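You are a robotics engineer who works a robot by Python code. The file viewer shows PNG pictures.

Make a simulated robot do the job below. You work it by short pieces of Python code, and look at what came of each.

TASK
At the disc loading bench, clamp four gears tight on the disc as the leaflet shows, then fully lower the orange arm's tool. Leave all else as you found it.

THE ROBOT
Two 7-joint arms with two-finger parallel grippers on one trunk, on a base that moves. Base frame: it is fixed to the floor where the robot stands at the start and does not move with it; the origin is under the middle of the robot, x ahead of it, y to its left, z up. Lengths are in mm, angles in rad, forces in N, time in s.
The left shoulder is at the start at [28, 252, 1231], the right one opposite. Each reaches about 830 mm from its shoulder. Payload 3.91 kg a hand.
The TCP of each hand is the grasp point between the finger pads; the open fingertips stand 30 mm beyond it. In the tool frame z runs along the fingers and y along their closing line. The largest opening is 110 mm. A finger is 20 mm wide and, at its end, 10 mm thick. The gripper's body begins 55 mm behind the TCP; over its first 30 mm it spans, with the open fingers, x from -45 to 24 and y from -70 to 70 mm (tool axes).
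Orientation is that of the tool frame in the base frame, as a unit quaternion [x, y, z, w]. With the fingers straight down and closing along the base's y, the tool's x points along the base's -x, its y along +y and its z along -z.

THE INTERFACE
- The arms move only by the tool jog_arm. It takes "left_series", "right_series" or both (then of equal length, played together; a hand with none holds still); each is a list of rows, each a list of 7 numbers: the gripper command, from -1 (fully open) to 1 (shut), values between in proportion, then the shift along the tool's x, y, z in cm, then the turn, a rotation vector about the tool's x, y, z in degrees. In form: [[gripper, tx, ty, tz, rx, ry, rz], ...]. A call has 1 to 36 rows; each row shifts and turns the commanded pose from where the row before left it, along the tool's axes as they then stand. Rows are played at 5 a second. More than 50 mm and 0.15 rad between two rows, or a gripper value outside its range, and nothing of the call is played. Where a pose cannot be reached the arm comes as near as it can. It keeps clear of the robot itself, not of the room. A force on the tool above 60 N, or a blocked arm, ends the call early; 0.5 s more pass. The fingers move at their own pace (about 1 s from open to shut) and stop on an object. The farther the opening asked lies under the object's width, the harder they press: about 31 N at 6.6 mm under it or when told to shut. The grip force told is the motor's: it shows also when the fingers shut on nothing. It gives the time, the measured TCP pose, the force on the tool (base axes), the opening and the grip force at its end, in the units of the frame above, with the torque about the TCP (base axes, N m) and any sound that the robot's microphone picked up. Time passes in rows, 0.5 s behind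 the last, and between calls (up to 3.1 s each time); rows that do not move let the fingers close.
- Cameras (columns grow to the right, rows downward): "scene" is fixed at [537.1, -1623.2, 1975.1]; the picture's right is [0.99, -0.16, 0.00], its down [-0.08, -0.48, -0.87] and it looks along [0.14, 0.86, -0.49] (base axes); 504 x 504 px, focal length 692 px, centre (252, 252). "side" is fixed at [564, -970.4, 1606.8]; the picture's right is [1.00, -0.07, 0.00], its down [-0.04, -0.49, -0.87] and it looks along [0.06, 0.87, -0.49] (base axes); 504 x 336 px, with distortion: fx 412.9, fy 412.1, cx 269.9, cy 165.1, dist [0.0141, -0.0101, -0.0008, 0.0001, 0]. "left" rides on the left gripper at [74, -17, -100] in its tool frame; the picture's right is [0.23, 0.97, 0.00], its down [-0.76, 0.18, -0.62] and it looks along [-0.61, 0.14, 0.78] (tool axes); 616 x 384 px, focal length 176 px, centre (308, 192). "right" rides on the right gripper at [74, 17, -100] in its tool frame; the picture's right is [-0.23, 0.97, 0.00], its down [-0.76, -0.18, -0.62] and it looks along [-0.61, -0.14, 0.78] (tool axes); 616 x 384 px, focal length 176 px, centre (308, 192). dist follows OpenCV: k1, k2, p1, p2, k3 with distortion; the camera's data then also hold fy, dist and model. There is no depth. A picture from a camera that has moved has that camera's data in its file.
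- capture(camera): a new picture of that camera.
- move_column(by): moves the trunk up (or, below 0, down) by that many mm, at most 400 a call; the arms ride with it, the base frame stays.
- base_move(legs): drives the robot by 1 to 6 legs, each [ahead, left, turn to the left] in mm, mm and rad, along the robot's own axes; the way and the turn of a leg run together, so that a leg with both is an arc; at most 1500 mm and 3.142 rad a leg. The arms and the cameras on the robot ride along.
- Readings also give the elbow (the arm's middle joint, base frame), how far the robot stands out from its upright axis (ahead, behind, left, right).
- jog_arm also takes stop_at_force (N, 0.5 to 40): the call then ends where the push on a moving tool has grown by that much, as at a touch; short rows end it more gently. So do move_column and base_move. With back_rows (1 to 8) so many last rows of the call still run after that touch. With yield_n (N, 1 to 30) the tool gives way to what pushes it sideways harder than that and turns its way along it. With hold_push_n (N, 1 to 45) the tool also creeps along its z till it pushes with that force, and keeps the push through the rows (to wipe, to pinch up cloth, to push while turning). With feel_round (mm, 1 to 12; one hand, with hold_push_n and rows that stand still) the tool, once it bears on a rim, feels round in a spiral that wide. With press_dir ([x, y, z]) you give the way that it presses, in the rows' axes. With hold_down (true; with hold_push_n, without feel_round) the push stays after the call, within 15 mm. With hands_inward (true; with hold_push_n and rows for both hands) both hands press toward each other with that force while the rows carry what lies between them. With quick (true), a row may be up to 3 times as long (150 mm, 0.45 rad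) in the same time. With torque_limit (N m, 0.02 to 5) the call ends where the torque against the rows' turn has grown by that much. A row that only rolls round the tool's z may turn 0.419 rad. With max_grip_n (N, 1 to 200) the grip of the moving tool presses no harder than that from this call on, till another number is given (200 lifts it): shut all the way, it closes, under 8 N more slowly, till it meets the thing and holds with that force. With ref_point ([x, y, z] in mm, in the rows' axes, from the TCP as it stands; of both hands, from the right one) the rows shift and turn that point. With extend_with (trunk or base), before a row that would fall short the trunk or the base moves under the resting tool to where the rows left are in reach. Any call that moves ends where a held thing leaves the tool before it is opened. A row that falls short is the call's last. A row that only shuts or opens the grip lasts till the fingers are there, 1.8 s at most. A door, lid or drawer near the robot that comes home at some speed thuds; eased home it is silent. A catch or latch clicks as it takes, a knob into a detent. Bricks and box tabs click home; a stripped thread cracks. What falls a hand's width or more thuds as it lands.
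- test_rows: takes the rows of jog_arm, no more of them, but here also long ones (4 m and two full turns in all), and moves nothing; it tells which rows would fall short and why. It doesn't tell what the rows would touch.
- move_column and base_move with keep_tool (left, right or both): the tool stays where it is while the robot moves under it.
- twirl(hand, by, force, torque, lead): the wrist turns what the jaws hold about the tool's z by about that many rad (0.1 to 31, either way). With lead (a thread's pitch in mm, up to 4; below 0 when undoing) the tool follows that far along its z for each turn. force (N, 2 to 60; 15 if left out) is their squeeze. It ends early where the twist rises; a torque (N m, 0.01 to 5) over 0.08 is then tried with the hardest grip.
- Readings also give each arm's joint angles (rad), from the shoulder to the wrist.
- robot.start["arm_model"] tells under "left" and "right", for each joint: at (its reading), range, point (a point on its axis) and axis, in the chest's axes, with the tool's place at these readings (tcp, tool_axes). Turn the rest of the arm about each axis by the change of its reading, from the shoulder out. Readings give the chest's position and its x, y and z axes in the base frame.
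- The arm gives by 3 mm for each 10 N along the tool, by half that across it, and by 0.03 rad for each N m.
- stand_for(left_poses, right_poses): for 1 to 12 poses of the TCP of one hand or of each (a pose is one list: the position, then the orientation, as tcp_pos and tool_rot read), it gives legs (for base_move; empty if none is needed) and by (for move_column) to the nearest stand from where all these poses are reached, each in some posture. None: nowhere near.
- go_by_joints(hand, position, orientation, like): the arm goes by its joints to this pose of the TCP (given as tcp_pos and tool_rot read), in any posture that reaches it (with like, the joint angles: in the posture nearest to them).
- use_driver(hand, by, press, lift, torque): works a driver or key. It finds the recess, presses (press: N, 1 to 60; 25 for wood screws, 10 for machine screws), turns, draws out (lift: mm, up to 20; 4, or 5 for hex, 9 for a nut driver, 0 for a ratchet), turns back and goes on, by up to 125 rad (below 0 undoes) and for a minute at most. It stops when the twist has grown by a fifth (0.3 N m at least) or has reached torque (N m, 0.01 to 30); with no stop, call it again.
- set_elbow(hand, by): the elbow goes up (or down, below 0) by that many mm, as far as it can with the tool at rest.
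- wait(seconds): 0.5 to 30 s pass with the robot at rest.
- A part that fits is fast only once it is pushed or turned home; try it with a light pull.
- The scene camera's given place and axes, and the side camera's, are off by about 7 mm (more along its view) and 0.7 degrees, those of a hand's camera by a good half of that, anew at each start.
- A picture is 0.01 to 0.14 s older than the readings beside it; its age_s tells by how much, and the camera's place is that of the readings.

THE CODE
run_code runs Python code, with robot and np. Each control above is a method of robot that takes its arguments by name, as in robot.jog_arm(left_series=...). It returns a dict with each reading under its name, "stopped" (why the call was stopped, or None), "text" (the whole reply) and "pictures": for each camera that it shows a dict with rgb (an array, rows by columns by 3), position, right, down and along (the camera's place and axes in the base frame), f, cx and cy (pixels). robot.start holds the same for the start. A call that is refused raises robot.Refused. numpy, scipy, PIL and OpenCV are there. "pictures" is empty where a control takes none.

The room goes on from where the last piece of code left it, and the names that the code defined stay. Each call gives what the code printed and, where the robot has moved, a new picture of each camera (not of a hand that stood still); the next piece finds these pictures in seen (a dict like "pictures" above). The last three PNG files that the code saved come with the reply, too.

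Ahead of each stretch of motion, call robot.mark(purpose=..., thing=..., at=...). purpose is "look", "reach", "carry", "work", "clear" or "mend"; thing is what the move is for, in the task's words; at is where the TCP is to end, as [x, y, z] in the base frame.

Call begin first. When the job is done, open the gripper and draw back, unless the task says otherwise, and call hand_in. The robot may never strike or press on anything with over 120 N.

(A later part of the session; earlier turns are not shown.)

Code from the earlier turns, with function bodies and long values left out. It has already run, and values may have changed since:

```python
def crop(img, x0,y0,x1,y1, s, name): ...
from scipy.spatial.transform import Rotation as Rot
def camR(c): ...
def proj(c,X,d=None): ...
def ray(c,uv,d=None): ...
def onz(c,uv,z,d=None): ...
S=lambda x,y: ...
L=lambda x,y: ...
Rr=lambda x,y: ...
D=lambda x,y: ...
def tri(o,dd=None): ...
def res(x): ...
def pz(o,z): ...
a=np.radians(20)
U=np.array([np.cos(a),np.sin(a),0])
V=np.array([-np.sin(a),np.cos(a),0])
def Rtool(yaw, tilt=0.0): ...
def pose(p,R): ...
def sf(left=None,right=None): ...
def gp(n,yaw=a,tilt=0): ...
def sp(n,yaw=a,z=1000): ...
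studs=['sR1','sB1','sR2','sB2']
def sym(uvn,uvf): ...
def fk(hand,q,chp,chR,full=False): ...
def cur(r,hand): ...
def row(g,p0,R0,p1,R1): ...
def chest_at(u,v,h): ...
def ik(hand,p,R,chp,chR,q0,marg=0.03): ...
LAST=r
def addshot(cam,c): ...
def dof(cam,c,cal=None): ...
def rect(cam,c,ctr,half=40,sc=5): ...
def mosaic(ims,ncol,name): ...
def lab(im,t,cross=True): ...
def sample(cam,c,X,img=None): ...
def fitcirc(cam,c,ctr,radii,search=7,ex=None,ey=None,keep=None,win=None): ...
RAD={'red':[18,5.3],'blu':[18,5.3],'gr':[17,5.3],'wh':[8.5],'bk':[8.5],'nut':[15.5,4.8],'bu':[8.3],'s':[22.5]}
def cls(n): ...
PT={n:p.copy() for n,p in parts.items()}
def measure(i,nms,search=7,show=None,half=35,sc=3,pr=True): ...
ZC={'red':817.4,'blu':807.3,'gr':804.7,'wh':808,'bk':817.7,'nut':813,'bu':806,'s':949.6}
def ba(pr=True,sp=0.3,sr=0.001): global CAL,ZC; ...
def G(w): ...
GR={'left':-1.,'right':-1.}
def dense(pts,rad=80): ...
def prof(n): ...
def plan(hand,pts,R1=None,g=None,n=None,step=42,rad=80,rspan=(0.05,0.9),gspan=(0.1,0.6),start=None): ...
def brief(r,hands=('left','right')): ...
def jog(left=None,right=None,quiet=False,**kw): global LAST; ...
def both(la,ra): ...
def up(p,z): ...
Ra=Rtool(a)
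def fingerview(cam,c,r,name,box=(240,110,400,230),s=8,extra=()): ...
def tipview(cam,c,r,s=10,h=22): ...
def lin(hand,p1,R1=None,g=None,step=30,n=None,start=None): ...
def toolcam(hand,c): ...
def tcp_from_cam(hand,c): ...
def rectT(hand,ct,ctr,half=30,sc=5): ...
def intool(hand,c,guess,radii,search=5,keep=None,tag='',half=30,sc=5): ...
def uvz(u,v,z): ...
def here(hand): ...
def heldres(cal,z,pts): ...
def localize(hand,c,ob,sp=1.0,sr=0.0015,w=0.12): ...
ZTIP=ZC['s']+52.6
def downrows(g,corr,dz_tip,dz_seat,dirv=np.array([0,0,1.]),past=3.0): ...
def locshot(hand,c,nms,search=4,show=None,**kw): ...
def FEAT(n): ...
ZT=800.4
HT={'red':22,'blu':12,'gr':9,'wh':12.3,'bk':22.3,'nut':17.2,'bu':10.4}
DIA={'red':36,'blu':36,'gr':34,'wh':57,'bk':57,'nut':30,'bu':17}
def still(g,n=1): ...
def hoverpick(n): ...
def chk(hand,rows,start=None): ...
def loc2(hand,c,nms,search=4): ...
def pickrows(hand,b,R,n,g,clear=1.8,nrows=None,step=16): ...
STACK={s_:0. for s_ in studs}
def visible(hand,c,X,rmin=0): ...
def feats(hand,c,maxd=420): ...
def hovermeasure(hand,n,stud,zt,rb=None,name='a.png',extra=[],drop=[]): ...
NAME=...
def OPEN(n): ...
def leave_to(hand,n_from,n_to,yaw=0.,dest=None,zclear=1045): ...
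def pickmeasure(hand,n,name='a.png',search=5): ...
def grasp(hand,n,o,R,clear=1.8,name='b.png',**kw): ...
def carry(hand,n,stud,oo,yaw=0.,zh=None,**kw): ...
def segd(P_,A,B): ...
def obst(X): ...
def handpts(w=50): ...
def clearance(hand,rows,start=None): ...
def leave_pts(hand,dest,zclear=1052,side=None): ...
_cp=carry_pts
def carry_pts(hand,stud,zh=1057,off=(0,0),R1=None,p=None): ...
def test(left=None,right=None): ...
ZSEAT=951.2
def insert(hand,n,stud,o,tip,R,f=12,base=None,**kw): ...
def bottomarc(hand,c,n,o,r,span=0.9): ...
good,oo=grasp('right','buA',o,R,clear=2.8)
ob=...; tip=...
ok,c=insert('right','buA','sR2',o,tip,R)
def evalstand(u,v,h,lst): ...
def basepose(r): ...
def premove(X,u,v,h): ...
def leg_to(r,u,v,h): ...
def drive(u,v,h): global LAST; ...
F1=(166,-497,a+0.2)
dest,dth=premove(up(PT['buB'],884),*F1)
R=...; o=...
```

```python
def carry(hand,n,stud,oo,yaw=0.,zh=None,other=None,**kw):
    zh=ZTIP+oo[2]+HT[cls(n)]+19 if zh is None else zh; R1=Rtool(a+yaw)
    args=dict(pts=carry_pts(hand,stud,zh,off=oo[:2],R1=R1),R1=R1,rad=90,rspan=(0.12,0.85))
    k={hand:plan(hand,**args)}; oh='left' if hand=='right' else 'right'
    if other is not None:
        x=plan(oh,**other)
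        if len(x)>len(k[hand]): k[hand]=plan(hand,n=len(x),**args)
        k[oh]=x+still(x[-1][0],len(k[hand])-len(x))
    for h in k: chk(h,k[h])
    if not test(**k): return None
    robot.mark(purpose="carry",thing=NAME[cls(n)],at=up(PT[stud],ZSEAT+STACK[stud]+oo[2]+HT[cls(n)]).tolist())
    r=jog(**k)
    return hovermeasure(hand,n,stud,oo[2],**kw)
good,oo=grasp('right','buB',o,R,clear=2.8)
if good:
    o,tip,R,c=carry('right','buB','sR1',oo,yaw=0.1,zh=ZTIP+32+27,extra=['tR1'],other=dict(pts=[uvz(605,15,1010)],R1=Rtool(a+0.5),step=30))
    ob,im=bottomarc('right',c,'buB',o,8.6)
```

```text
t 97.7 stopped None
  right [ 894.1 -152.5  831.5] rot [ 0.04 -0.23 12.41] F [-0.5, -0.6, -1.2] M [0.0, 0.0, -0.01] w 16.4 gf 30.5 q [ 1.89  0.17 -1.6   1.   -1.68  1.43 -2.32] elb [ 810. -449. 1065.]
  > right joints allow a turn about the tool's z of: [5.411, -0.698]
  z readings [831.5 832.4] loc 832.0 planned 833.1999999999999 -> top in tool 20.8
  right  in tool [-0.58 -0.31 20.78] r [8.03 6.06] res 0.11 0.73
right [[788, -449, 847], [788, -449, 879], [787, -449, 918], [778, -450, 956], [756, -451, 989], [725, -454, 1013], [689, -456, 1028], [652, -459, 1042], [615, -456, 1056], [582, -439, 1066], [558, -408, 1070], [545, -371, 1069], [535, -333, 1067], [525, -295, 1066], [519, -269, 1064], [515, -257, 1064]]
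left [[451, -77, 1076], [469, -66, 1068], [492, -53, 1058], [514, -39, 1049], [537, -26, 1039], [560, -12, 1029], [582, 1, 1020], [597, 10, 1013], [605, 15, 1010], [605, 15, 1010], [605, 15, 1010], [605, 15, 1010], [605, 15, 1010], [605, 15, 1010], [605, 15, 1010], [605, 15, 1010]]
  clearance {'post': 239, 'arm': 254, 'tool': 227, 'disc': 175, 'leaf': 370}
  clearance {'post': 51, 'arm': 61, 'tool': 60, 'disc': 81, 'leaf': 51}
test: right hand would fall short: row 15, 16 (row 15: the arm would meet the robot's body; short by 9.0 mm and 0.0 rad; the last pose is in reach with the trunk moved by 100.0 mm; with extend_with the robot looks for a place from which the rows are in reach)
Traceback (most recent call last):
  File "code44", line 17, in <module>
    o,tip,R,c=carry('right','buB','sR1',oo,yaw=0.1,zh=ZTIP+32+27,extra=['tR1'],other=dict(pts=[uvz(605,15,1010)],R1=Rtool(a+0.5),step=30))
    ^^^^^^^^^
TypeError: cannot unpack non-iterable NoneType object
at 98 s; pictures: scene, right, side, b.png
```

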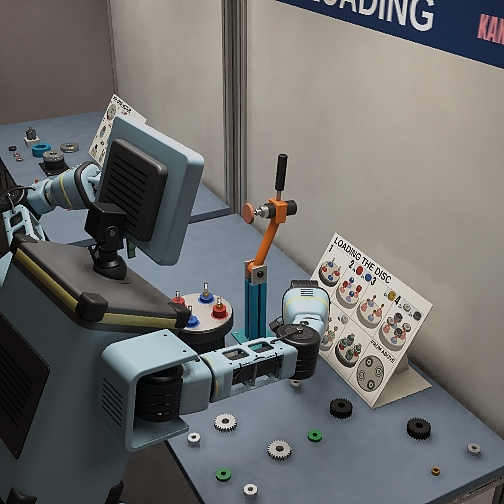

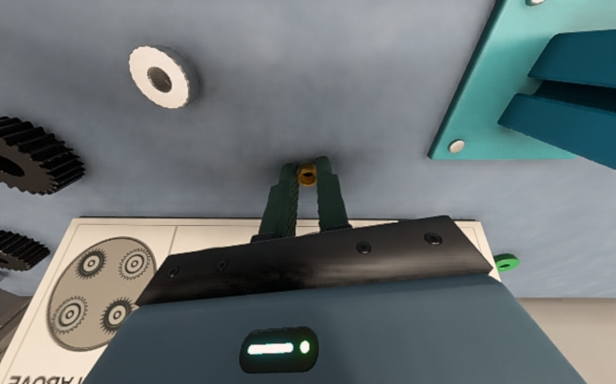

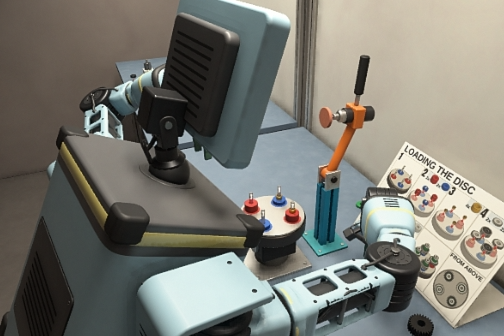

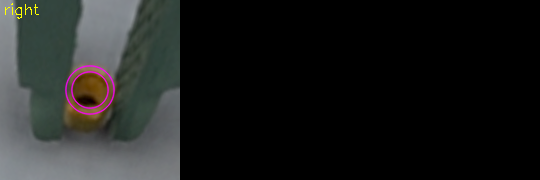

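```python
pk=plan('left',[uvz(605,15,1010)],R1=Rtool(a+0.5),step=30)
for stud in ('sR1','sB1','sB2'):
  for zh in (1064,1050):
    for yaw in (0.1,-0.4):
        R1=Rtool(a+yaw); rows=plan('right',carry_pts('right',stud,zh,off=oo[:2],R1=R1),R1=R1,rad=90,rspan=(0.12,0.85))
        rows+=[[1,0,0,2.0,0,0,0]]*3
        t=robot.test_rows(right_series=rows,left_series=pk+still(pk[-1][0],len(rows)-len(pk)))['text']; print(stud,zh,yaw,len(rows),t[:190])
```

```text
sR1 1064 0.1 19 right hand would fall short: row 15, 16 (row 15: the arm would meet the robot's body; short by 9.0 mm and 0.0 rad; the last pose is in reach with the trunk moved by 50.0 mm; with extend_with
sR1 1064 -0.4 19 right hand would fall short: row 15, 16 (row 15: the arm would meet the robot's body; short by 9.0 mm and 0.0 rad; the last pose is in reach with the trunk moved by 50.0 mm; with extend_with
sR1 1050 0.1 18 right hand would fall short: row 14, 15 (row 14: the arm would meet the robot's body; short by 5.0 mm and 0.0 rad; the last pose is in reach with the trunk moved by 50.0 mm; with extend_with
sR1 1050 -0.4 18 right hand would fall short: row 14, 15 (row 14: the arm would meet the robot's body; short by 6.0 mm and 0.0 rad; the last pose is in reach with the trunk moved by 50.0 mm; with extend_with
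sB1 1064 0.1 17 every row is in reach
sB1 1064 -0.4 17 every row is in reach
sB1 1050 0.1 17 every row is in reach
sB1 1050 -0.4 17 every row is in reach
sB2 1064 0.1 18 right hand would fall short: row 14, 15 (row 14: the arm would meet the robot's body; short by 6.0 mm and 0.0 rad; the last pose is in reach with the trunk moved by 50.0 mm; with extend_with
sB2 1064 -0.4 18 right hand would fall short: row 14, 15 (row 14: the arm would meet the robot's body; short by 5.0 mm and 0.0 rad; the last pose is in reach with the trunk moved by 50.0 mm; with extend_with
sB2 1050 0.1 17 right hand would fall short: row 14 (row 14: the arm would meet the robot's body; short by 13.0 mm and 0.0 rad; another posture of the arm reaches the last pose; with extend_with the robot l
sB2 1050 -0.4 17 right hand would fall short: row 14 (row 14: the arm would meet the robot's body; short by 12.0 mm and 0.0 rad; the last pose is in reach with the trunk moved by 50.0 mm; with extend_with th
at 98 s; pictures: scene, side
```

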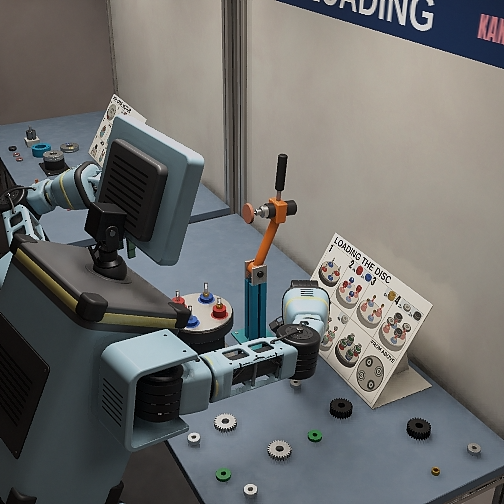

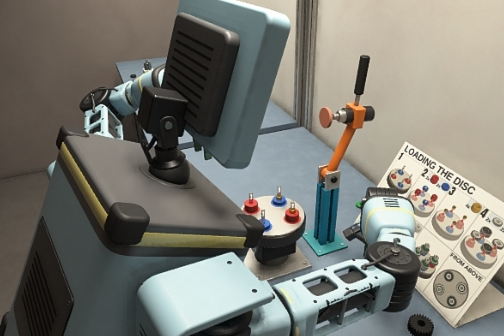

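```python
F1b=(139,-516,a+0.33)
evalstand(*F1b,[('right',n,y,z) for n,y,z in [('buC',-0.4,832),('bk2',-0.4,832),('wh1',0,930),('wh2',0,930)]+[(s_,0.2,1065) for s_ in studs]])
Rf=Rtool(a+0.2)
dest,dth=premove(up(PT['sR1'],1065)-Rf@np.r_[oo[:2],0],*F1b); print(dest@U,dest@V,dth)
pr=here('right')
rr=plan('right',[up(pr,990),uvz(585,-465,1074),dest],R1=Rtool(a+0.2-dth),rad=90,rspan=(0.12,0.85))
l=pk+still(pk[-1][0],len(rr)-len(pk)); chk('right',rr)
if test(l,rr):
    robot.mark(purpose="carry",thing="brass bush",at=up(PT['sR1'],1005).tolist())
    jog(l,rr); drive(*F1b)
    o,tip,R,c=hovermeasure('right','buB','sR1',oo[2],extra=['tR1'])
    ob,im=bottomarc('right',c,'buB',o,8.6)
```

```text
right buC 832 0.0 [ 1.87  1.11 -1.6   0.96 -1.52  1.35 -2.57] elb 538 -946 1087 d 595
right bk2 832 0.0 [ 1.89  0.8  -1.58  0.75 -1.55  1.39 -2.47] elb 590 -859 1077 d 618
right wh1 930 0.0 [ 2.07  0.82 -1.58  2.47 -1.57  1.56 -1.16] elb 592 -861 1123 d 270
right wh2 930 0.0 [ 2.05  1.36 -1.56  2.42 -1.58  1.57 -1.76] elb 480 -1003 1120 d 284
right sR1 1065 0.0 [ 2.32 -0.14 -1.47  1.3  -1.34  1.7  -1.54] elb 556 -559 1208 d 546
right sB1 1065 0.0 [ 2.34  0.11 -1.47  1.66 -1.28  1.67 -1.43] elb 590 -635 1215 d 476
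right sR2 1065 0.0 [ 2.3   0.14 -1.48  1.45 -1.35  1.72 -1.68] elb 596 -643 1203 d 520
right sB2 1065 0.0 [ 2.3  -0.14 -1.48  1.05 -1.4   1.74 -1.8 ] elb 559 -558 1200 d 585
578.6442494246362 -293.69339691349586 0.14006585039886588
right [[788, -449, 848], [788, -449, 880], [787, -449, 921], [776, -450, 960], [754, -452, 993], [721, -454, 1017], [684, -457, 1033], [647, -458, 1048], [611, -446, 1062], [589, -414, 1069], [582, -375, 1069], [580, -334, 1067], [579, -307, 1066], [579, -294, 1065]]
  clearance {'post': 239, 'arm': 254, 'tool': 227, 'disc': 175, 'leaf': 370}
  clearance {'post': 51, 'arm': 63, 'tool': 48, 'disc': 81, 'leaf': 51}
test: every row is in reach
t 100.9 stopped None
  left [ 560.1  221.1 1009.6] rot [ 0.09  0.13 28.67] F [-0.2, 0.1, 0.3] M [-0.02, 0.01, 0.01] w 51.7 gf 0.1 q [ 2.26  1.1  -1.63  1.57 -1.48  1.7  -2.36] elb [ 260.  171. 1158.]
  right [ 645.5  -77.1 1066.4] rot [0.   0.   3.65] F [0.2, 0.3, -0.1] M [-0.02, -0.04, 0.03] w 16.4 gf 31.0 q [ 2.31 -0.15 -1.46  1.28 -1.35  1.71 -1.56] elb [ 745. -368. 1210.]
  > left joints allow a turn about the tool's z of: [0.524, -5.236]
  > right joints allow a turn about the tool's z of: [4.363, -1.396]
t 102.3 stopped None
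  left [ 447.7  219.3 1010.8] rot [ 0.23  0.04 36.72] F [0.7, -0.6, 0.6] M [-0.01, -0.01, 0.0] w 51.7 gf 0.1 q [ 2.26  1.1  -1.63  1.57 -1.48  1.7  -2.36] elb [ 155.  129. 1163.]
  right [ 572.3  -64.3 1066.8] rot [-0.11 -0.02 11.69] F [-0.3, -0.2, 0.3] M [0.02, 0.0, -0.04] w 16.4 gf 30.9 q [ 2.31 -0.14 -1.46  1.28 -1.35  1.71 -1.56] elb [ 711. -335. 1207.]
  base 137 -513 0.329
['nutA', 'nutC', 'wh1', 'grC', 'tB1', 'tR1']
  loc right [ 573.14  -63.32 1067.58] rot [-0.06 -0.03 11.61] px [0.03 0.08 0.08 0.05 0.26 0.07]
  right  in tool [-0.46 -0.23 20.78] r [8.   6.03] res 0.21 0.78
  tip in tool [ 1.3  -0.93 62.8 ]
  right bottom in tool [-0.73 -0.54 31.78] r [8.34] res 0.01 1.0
at 102 s; pictures: scene, right, left, side, a.png
```

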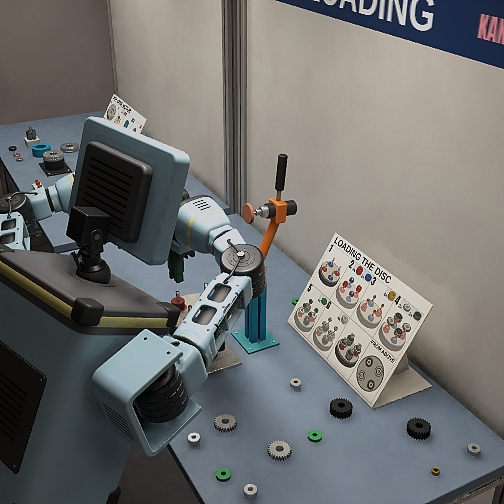

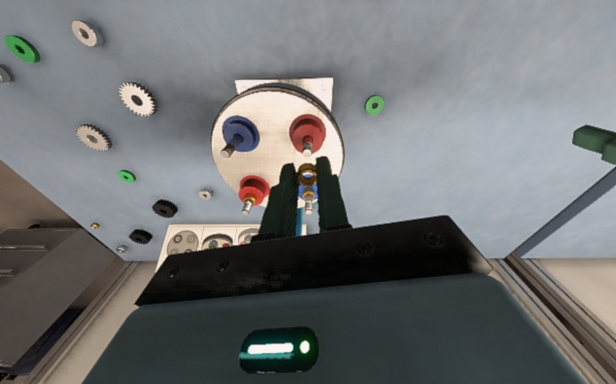

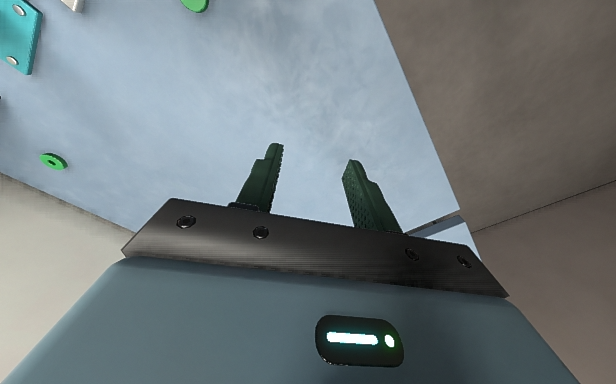

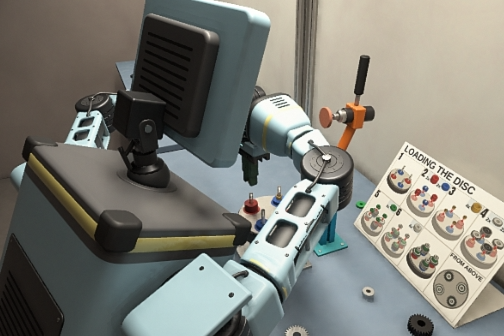

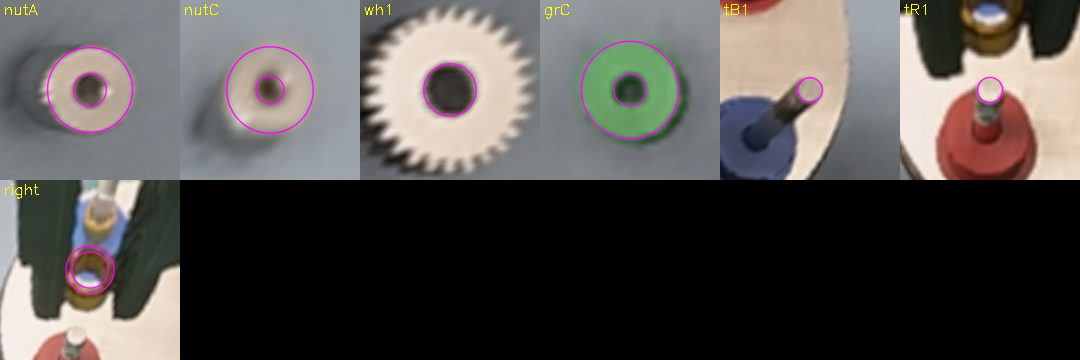

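```python
o[:2]=[-0.65,-0.35]
ok,c=insert('right','buB','sR1',o,tip,R)
crop(c['rgb'],250,120,370,240,6,'b.png')
if ok:
    if leave_to('right','buB','buC',-0.4): o,R=pickmeasure('right','buC',search=6)
```

```text
t 106.1 stopped None
  right [ 571.2  -65.3 1003.9] rot [ 0.02 -0.11 11.69] F [-0.9, 0.3, 5.1] M [0.0, -0.02, -0.02] w 16.4 gf 31.0 q [ 2.21 -0.13 -1.53  1.36 -1.43  1.62 -1.52] elb [ 720. -337. 1176.]
  > right joints allow a turn about the tool's z of: [4.538, -1.396]
  z 1005.5 expected 1005.4 rows 18
right [[514, -257, 1004], [514, -257, 1020], [519, -265, 1050], [535, -299, 1061], [552, -335, 1060], [570, -371, 1058], [588, -407, 1056], [605, -443, 1053], [622, -479, 1046], [640, -514, 1038], [657, -550, 1030], [674, -585, 1022], [691, -620, 1014], [708, -656, 1006], [726, -691, 997], [743, -726, 989], [760, -762, 981], [777, -797, 973], [794, -833, 965], [812, -868, 957], [828, -902, 946], [838, -923, 914], [839, -924, 887], [839, -924, 874]]
  clearance {'post': 120, 'arm': 120, 'tool': 72, 'disc': 106, 'leaf': 127}
test: every row is in reach
t 112.0 stopped None
  right [1103.5 -581.7  871.6] rot [ -0.06   0.34 -23.21] F [0.7, -0.5, -0.4] M [-0.01, -0.02, -0.02] w 34.8 gf 0.1 q [ 1.9   1.12 -1.54  0.97 -1.56  1.44 -2.56] elb [ 825. -707. 1099.]
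  > right joints allow a turn about the tool's z of: [5.411, -0.349]
['bk2', 'buC']
  loc right [1104.41 -582.02  872.03] rot [ -0.05   0.22 -23.17] px [0.06 0.07]
  right  in tool [-0.08  0.73 60.23] r [7.97 5.86] res 0.12 0.88
  model [-0.16  0.73 60.23]
at 112 s; pictures: scene, right, side, b.png, a.png
```

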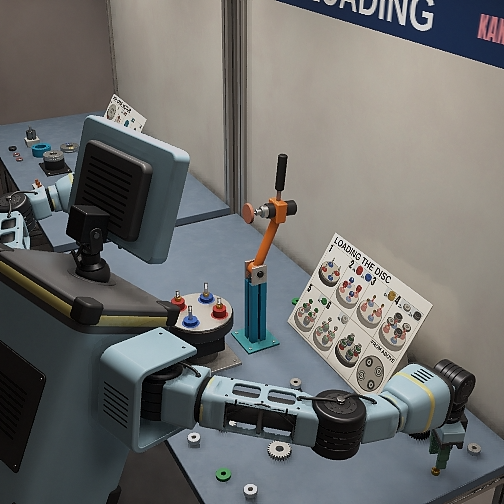

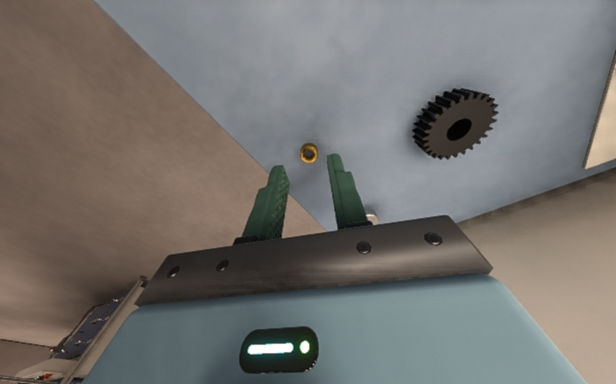

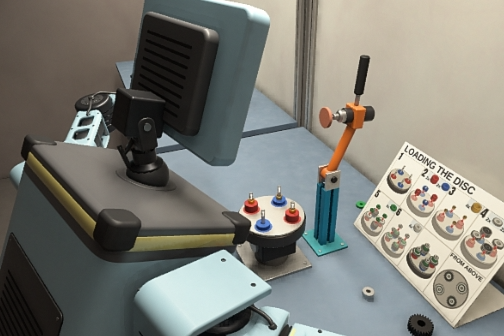

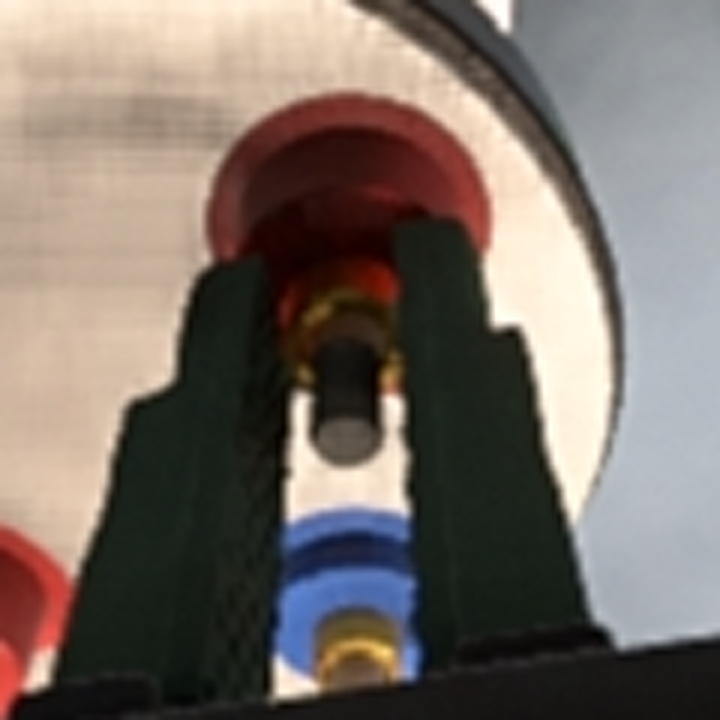

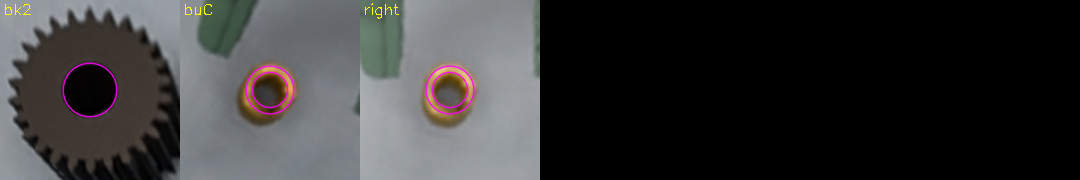

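```python
good,oo=grasp('right','buC',o,R,clear=2.8)
if good:
    o,tip,R,c=carry('right','buC','sB1',oo,yaw=0.0,zh=ZTIP+32+27,extra=['tB1'])
    ob,im=bottomarc('right',c,'buC',o,8.6)
```

```text
t 114.2 stopped None
  right [1103.3 -579.8  832.2] rot [  0.07   0.25 -23.21] F [-0.5, -0.4, -0.5] M [-0.02, -0.01, 0.0] w 16.9 gf 31.5 q [ 1.84  1.1  -1.53  0.95 -1.56  1.38 -2.56] elb [ 827. -706. 1080.]
  > right joints allow a turn about the tool's z of: [5.585, -0.349]
  z readings [832.2 833.8] loc 833.0 planned 833.1999999999999 -> top in tool 21.3
  right  in tool [-0.45 -0.3  21.3 ] r [7.98 5.89] res 0.12 0.87
right [[838, -922, 849], [836, -917, 881], [823, -894, 913], [806, -863, 932], [787, -829, 945], [767, -794, 957], [748, -760, 970], [729, -725, 982], [710, -691, 994], [691, -656, 1006], [672, -622, 1018], [653, -587, 1031], [634, -552, 1043], [614, -518, 1054], [595, -482, 1063], [575, -447, 1067], [555, -410, 1069], [535, -374, 1067], [522, -350, 1065], [515, -338, 1064]]
  clearance {'post': 146, 'arm': 145, 'tool': 102, 'disc': 166, 'leaf': 125}
test: every row is in reach
t 118.7 stopped None
  right [ 597.2 -144.5 1062.8] rot [-0.05 -0.36  0.28] F [-0.4, -0.3, -0.4] M [0.03, 0.01, -0.03] w 16.9 gf 30.9 q [ 2.29  0.1  -1.42  1.66 -1.33  1.72 -1.22] elb [ 768. -396. 1200.]
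  > right joints allow a turn about the tool's z of: [4.538, -1.745]
['nutA', 'grA', 'wh1', 'wh2', 'grC', 'tR1', 'tB1']
  loc right [ 597.35 -143.12 1062.45] rot [-0.04 -0.21  0.32] px [0.19 0.15 0.04 0.04 0.12 0.17 0.5 ]
  right  in tool [-0.48 -0.49 21.3 ] r [7.97 6.16] res 0.11 0.67
  tip in tool [-2.74  0.27 57.67]
  right bottom in tool [-1.13 -0.58 32.3 ] r [8.7] res 0.08 1.0
at 119 s; pictures: scene, right, side, b.png, a.png
```

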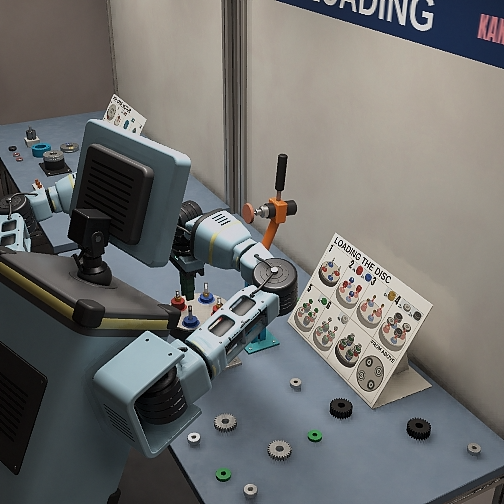

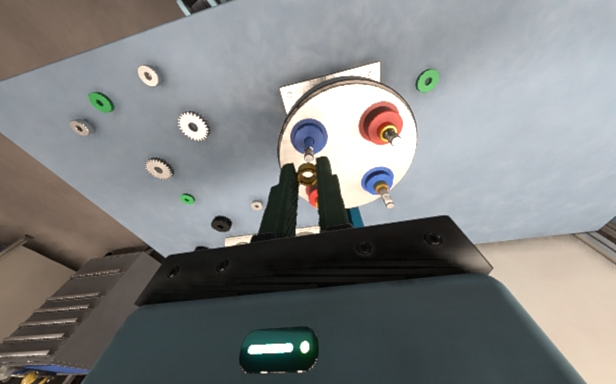

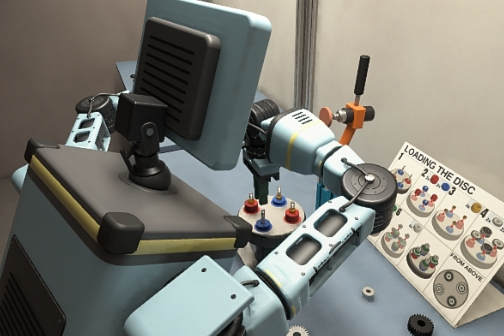

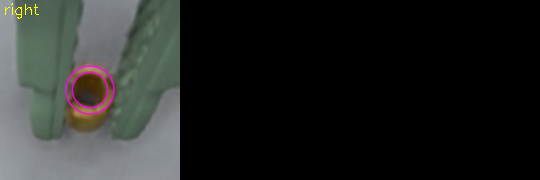

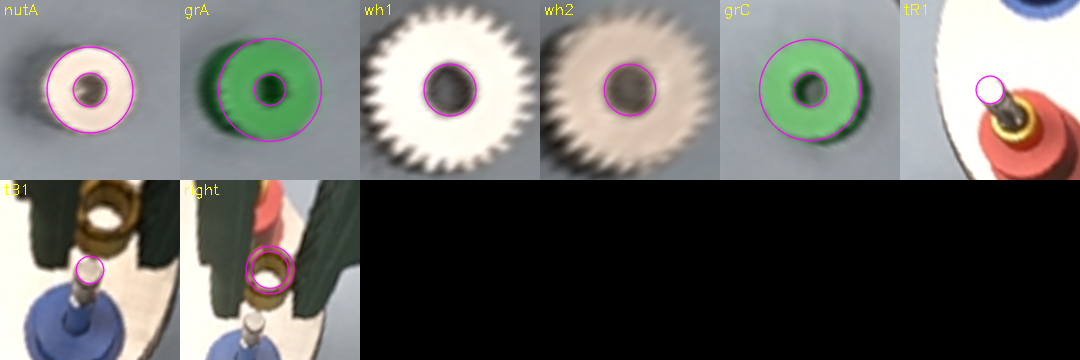

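```python
o[:2]=[-0.65,-0.5]
ok,c=insert('right','buC','sB1',o,tip,R)
crop(c['rgb'],250,120,370,240,6,'b.png')
if ok:
    if leave_to('right','buC','bk2',-0.3): o,R=pickmeasure('right','bk2',search=6)
```

```text
t 121.3 stopped stopped in row 11 (right hand): the force on the tool changed by as much as was asked; the commanded pose now lies on the row's line, as far along as the tool got
  right [ 598.5 -144.8 1034. ] rot [ 0.4  -0.28  0.28] F [-0.2, 1.7, 1.6] M [0.05, 0.01, 0.02] w 16.9 gf 31.3 q [ 2.25  0.11 -1.45  1.7  -1.38  1.69 -1.21] elb [ 776. -393. 1180.]
  > right joints allow a turn about the tool's z of: [4.538, -1.745]
  > stopped in row 11 (right hand): the force on the tool changed by as much as was asked; the commanded pose now lies on the row's line, as far along as the tool got
  z 1034.9 expected 995.9 rows 19
at 121 s; pictures: scene, right, side, b.png
```

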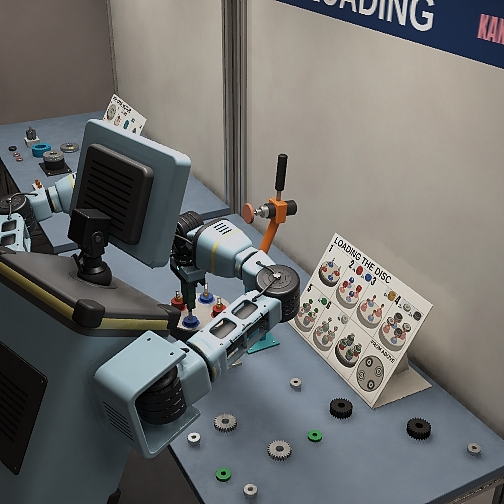

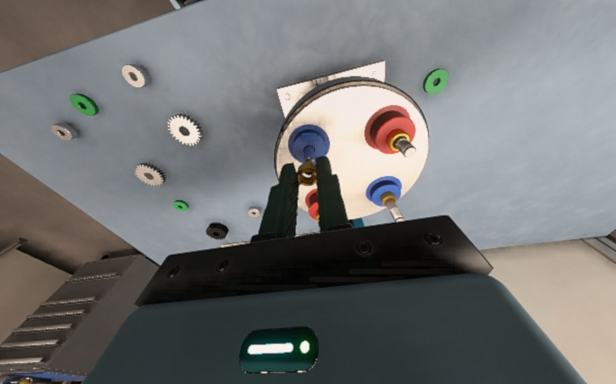

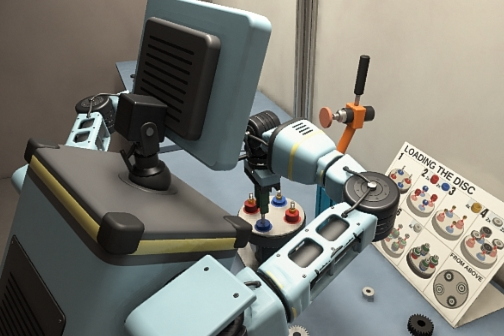

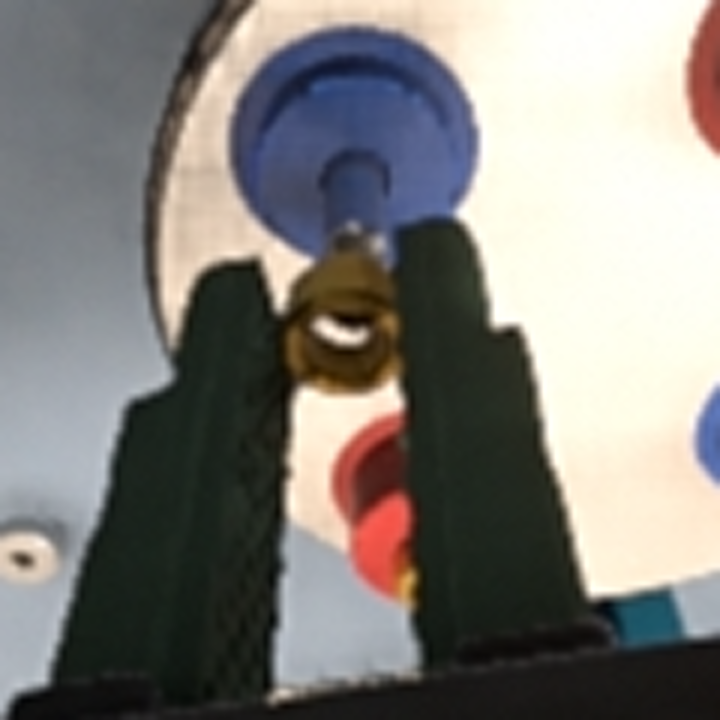

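```python
p1,R1_,ims=loc2('right',c,['nutA','grA','wh1','wh2','grC','tR1','sB1','nutC'])
print('stud in tool: tip',R1_.T@(up(PT['sB1'],ZTIP)-p1),'foot',R1_.T@(PT['sB1']-p1))
o2,im=intool('right',c,[-0.6,-0.4,21.3],RAD['bu'],sc=3,search=2)
ob,im2=bottomarc('right',c,'buC',o2,8.6)
mosaic(ims+[im,im2],5,'a.png')
print('planned shift',R@np.r_[tip[:2]-o[:2],0],'real',p1-np.array([597.35,-143.12,1062.45]), R1_.T@LAST['right_wrist_force'])
```

```text
loc right [ 599.51 -143.35 1035.91] rot [ 0.32 -0.19  0.3 ] px [0.08 0.15 0.06 0.05 0.2  0.09 0.31 0.09]
stud in tool: tip [-0.828  1.001 31.134] foot [-0.562  0.789 83.732]
  right  in tool [-0.53 -0.51 21.3 ] r [7.96 6.16] res 0.18 0.69
  right bottom in tool [-1.83  0.63 32.3 ] r [9.95] res 0.13 0.95
planned shift [1.691 1.451 0.005] real [  2.157  -0.232 -26.543] [-0.41   1.67  -1.591]
at 121 s; pictures: a.png
```

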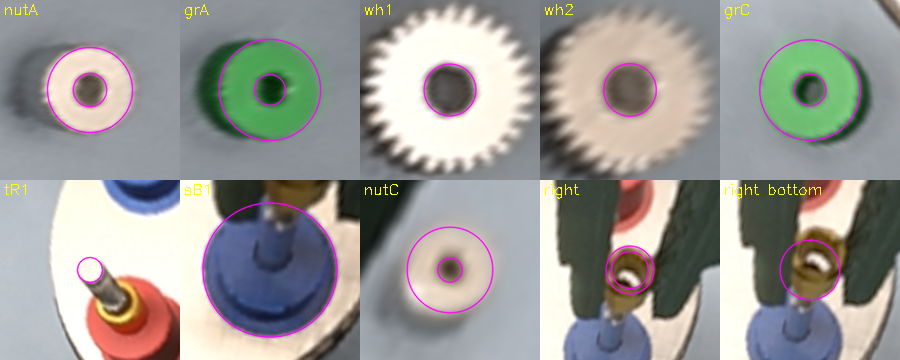

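```python
dv=R1_.T@[0,0,-1.]
rows=[[1,-0.03,0.16,0.0,0,0,0]]+[[1,*map(float,dv*d/10),0,0,0] for d in [1.5,2.5,4,5,5,5,5,5,4]+[1.2]*4]
robot.mark(purpose="carry",thing="brass bush",at=up(PT['sB1'],996).tolist())
r=jog(right=rows,stop_at_force=12)
c=robot.capture(camera='right')['pictures']['right']; crop(c['rgb'],250,120,370,240,6,'b.png')
z=(here('right')[2]+1.1+tcp_from_cam('right',c)[0][2])/2; print(z)
if abs(z-995.9)<2.2:
    if leave_to('right','buC','bk2',-0.3): o,R=pickmeasure('right','bk2',search=6)
```

```text
t 124.2 stopped None
  right [ 598.3 -142.4  995.2] rot [ 0.02 -0.11  0.39] F [0.6, -0.3, 5.2] M [-0.02, 0.02, 0.02] w 16.9 gf 31.2 q [ 2.18  0.12 -1.5   1.72 -1.44  1.64 -1.2 ] elb [ 781. -390. 1158.]
  > right joints allow a turn about the tool's z of: [4.712, -1.745]
995.66243899612
right [[514, -338, 995], [514, -338, 1012], [517, -343, 1044], [540, -371, 1060], [566, -404, 1058], [592, -436, 1054], [618, -468, 1048], [643, -500, 1039], [669, -532, 1031], [694, -564, 1022], [720, -596, 1013], [745, -628, 1004], [771, -660, 995], [797, -691, 987], [822, -723, 978], [848, -755, 969], [873, -786, 958], [888, -806, 926], [889, -807, 899], [889, -807, 885]]
  clearance {'post': 122, 'arm': 121, 'tool': 91, 'disc': 98, 'leaf': 46}
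test: every row is in reach
t 129.3 stopped None
  right [1110.8 -456.4  884.2] rot [ -0.21  -0.15 -17.36] F [0.4, -1.2, -0.8] M [-0.01, -0.03, 0.0] w 74.8 gf 0.0 q [ 1.92  0.82 -1.45  0.78 -1.66  1.52 -2.56] elb [ 844. -612. 1092.]
  > right joints allow a turn about the tool's z of: [5.585, -0.349]
['bk2']
  loc right [1112.85 -455.67  884.55] rot [ -0.17  -0.23 -17.29] px [0.03]
  right  in tool [ 1.3   1.72 61.84] r [9.26] res 0.11 0.92
  model [ 1.26  1.69 61.84]
at 129 s; pictures: scene, right, side, b.png, a.png
```

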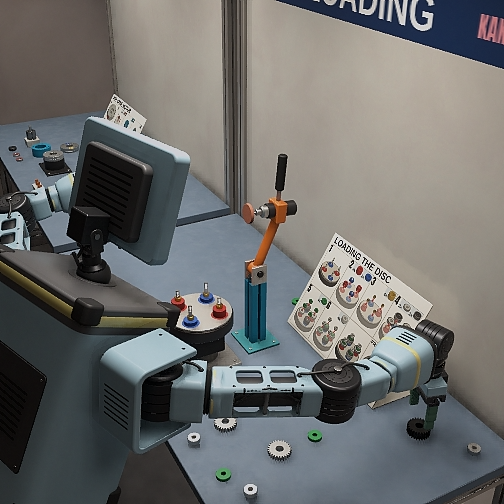

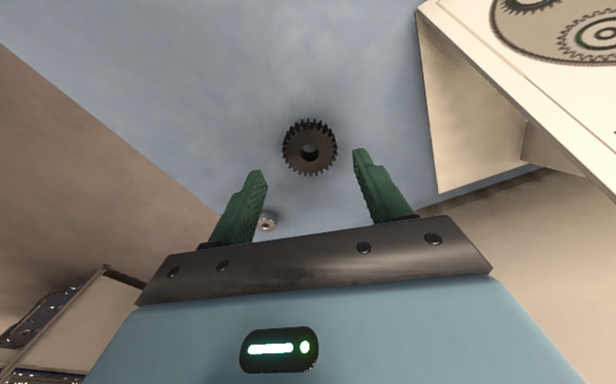

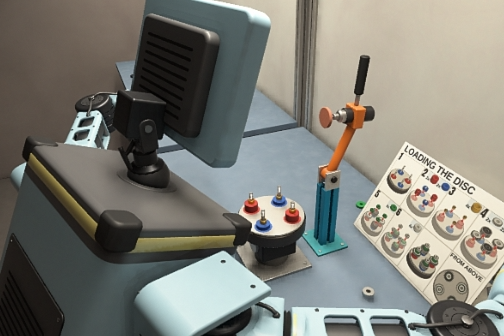

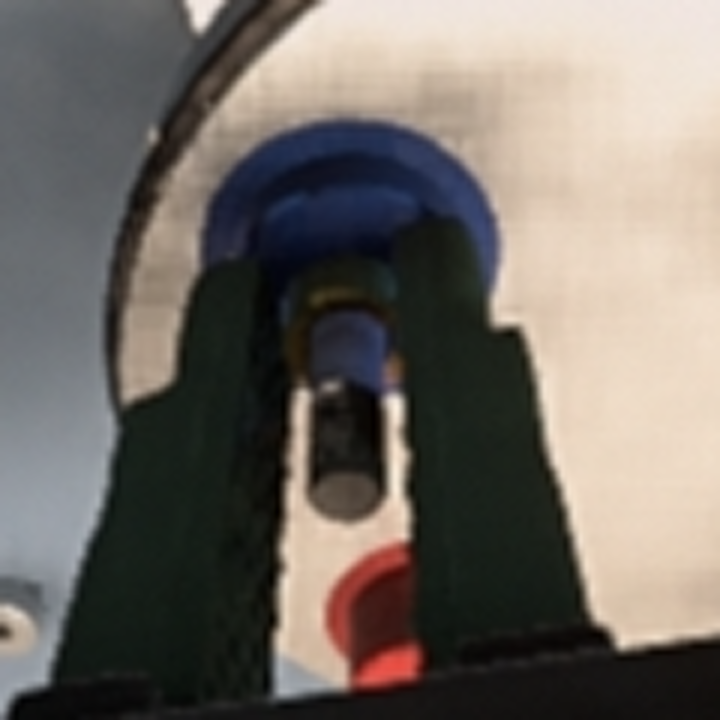

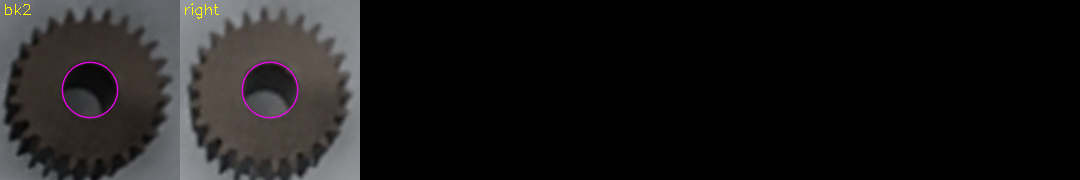

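```python
def carry_pts(hand,stud,zh=1057,off=(0,0),R1=None,p=None):
    p=here(hand) if p is None else p; R1=Ra if R1 is None else R1
    t=up(PT[stud],zh)-R1@np.r_[off,0]
    if hand=='right' and p@U>660 and (p@V>-700 or t@U>560):
        via=uvz(min(max(t@U,570),605),-465,zh+10); L=np.linalg.norm((via-p)[:2])
        return [up(p,990 if L<250 else 935),via,t]
    return _cp(hand,stud,zh,off,R1,p)
DIA['bk']=DIA['wh']=57
good,oo=grasp('right','bk2',o,R,clear=3.5)
if good:
    o,tip,R,c=carry('right','bk2','sB2',oo,yaw=0.0)
```

```text
t 131.8 stopped None
  right [1110.  -454.3  834.5] rot [ -0.09  -0.13 -17.36] F [0.8, 1.5, -0.4] M [-0.03, -0.04, 0.04] w 55.2 gf 31.4 q [ 1.83  0.79 -1.44  0.73 -1.65  1.43 -2.57] elb [ 843. -604. 1070.]
  > right joints allow a turn about the tool's z of: [5.585, -0.349]
  z readings [834.5 833.7] loc 834.1 planned 833.9 -> top in tool 11.3
  right  in tool [-0.79 -0.27 11.3 ] r [9.19] res 0.11 0.93
right [[888, -807, 851], [886, -805, 884], [875, -791, 920], [854, -767, 946], [830, -739, 961], [804, -709, 973], [779, -679, 985], [753, -649, 996], [728, -619, 1008], [702, -589, 1019], [677, -559, 1031], [651, -529, 1043], [629, -497, 1053], [611, -460, 1060], [601, -421, 1063], [597, -380, 1063], [597, -339, 1061], [597, -298, 1059], [597, -271, 1058], [597, -257, 1057]]
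  clearance {'post': 107, 'arm': 102, 'tool': 31, 'disc': 160, 'leaf': 41}
test: every row is in reach
t 136.2 stopped None
  right [ 648.1  -37.2 1056.5] rot [-0.06  0.34  0.28] F [-0.1, -0.8, -3.5] M [0.0, 0.01, 0.02] w 55.2 gf 31.0 q [ 2.24 -0.14 -1.44  1.04 -1.45  1.75 -1.61] elb [ 714. -336. 1190.]
  > right joints allow a turn about the tool's z of: [4.538, -1.396]
['nutA', 'nutC', 'wh1', 'grC', 'tR1', 'tB1', 'tR2']
  loc right [ 649.26  -37.12 1057.11] rot [-0.13  0.32  0.3 ] px [0.18 0.02 0.05 0.04 0.49 0.08 0.15]
  right  in tool [-0.93 -0.2  11.3 ] r [9.54] res 0.1 0.82
  tip in tool [-0.62 -0.48 52.32]
at 136 s; pictures: scene, right, side, b.png, a.png
```

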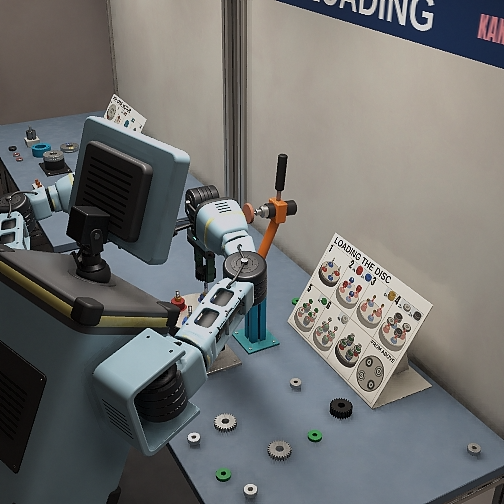

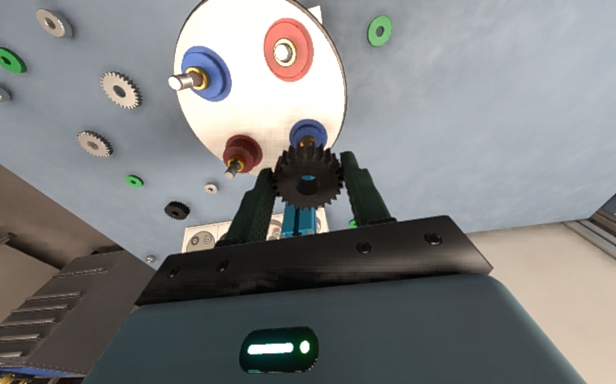

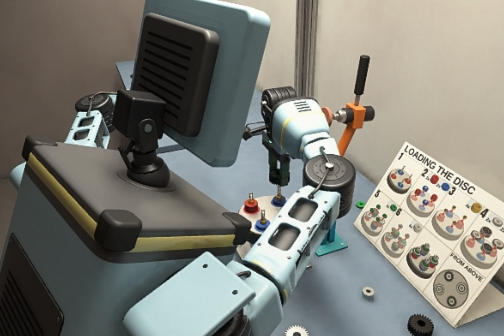

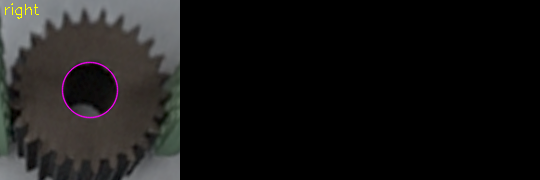

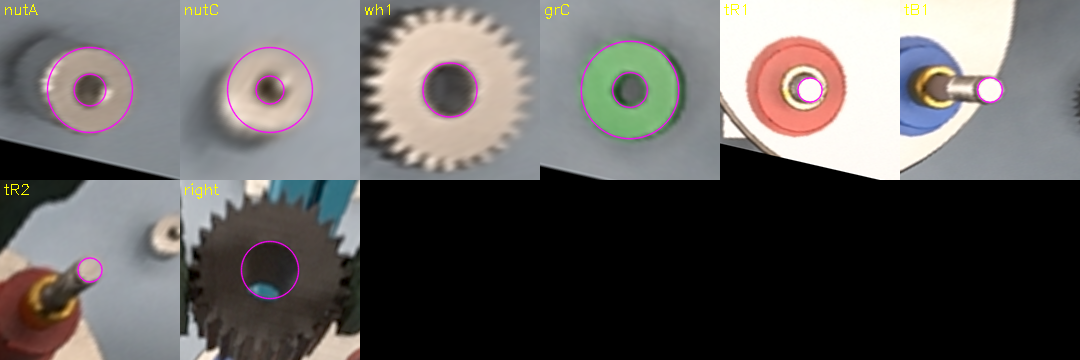

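```python
def lower_to(hand,n,stud,o,tip,R,zbot,f=10,extra=[],drop=[],step=14):
    """free descent till the part's bottom is at height zbot"""
    zb=o[2]+HT[cls(n)]; dv=R.T@[0,0,-1.]; L=tip[2]-zb+ZTIP-zbot
    m=max(3,int(np.ceil(L/step))+2); fz=np.diff(np.r_[0,prof(m)]); fx=np.diff(np.r_[0,np.minimum(1,prof(m)*L/max(6,min(L,tip[2]-zb-3)))])
    corr=np.r_[tip[:2]-o[:2]-dv[:2]*(tip[2]-zb),0]
    rows=[[GR[hand],*map(float,(dv*L*fz[i]+corr*fx[i])/10),0,0,0] for i in range(m)]
    robot.mark(purpose="carry",thing=NAME[cls(n)],at=up(PT[stud],ZSEAT+STACK[stud]+zb).tolist())
    jog(**{hand:rows})
    return hovermeasure(hand,n,stud,o[2],extra=extra,drop=drop)
RAD['bk']=RAD['wh']=[9.25]
o1,tip1,R1_,c=lower_to('right','bk2','sB2',o,tip,R,ZSEAT+12+11.4+3,extra=['tB2'])
crop(c['rgb'],250,120,370,240,6,'b.png')
```

```text
t 137.7 stopped None
  right [ 647.4  -37.5 1010.4] rot [-0.04  0.23  0.28] F [0.5, -0.3, -2.4] M [0.0, 0.03, -0.05] w 55.2 gf 30.9 q [ 2.17 -0.12 -1.49  1.1  -1.5   1.68 -1.58] elb [ 723. -335. 1166.]
  > right joints allow a turn about the tool's z of: [4.538, -1.396]
['nutC', 'wh1', 'grC', 'tR1', 'tB1', 'tR2', 'tB2']
  loc right [ 649.11  -37.56 1011.08] rot [-0.07  0.26  0.29] px [1.1  0.05 0.34 0.04 0.27 0.11 0.15]
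  right  in tool [-0.56  0.57 11.3 ] r [8.67] res 0.18 0.64
  tip in tool [-0.64 -0.13  6.29]
at 138 s; pictures: scene, right, side, a.png, b.png
```

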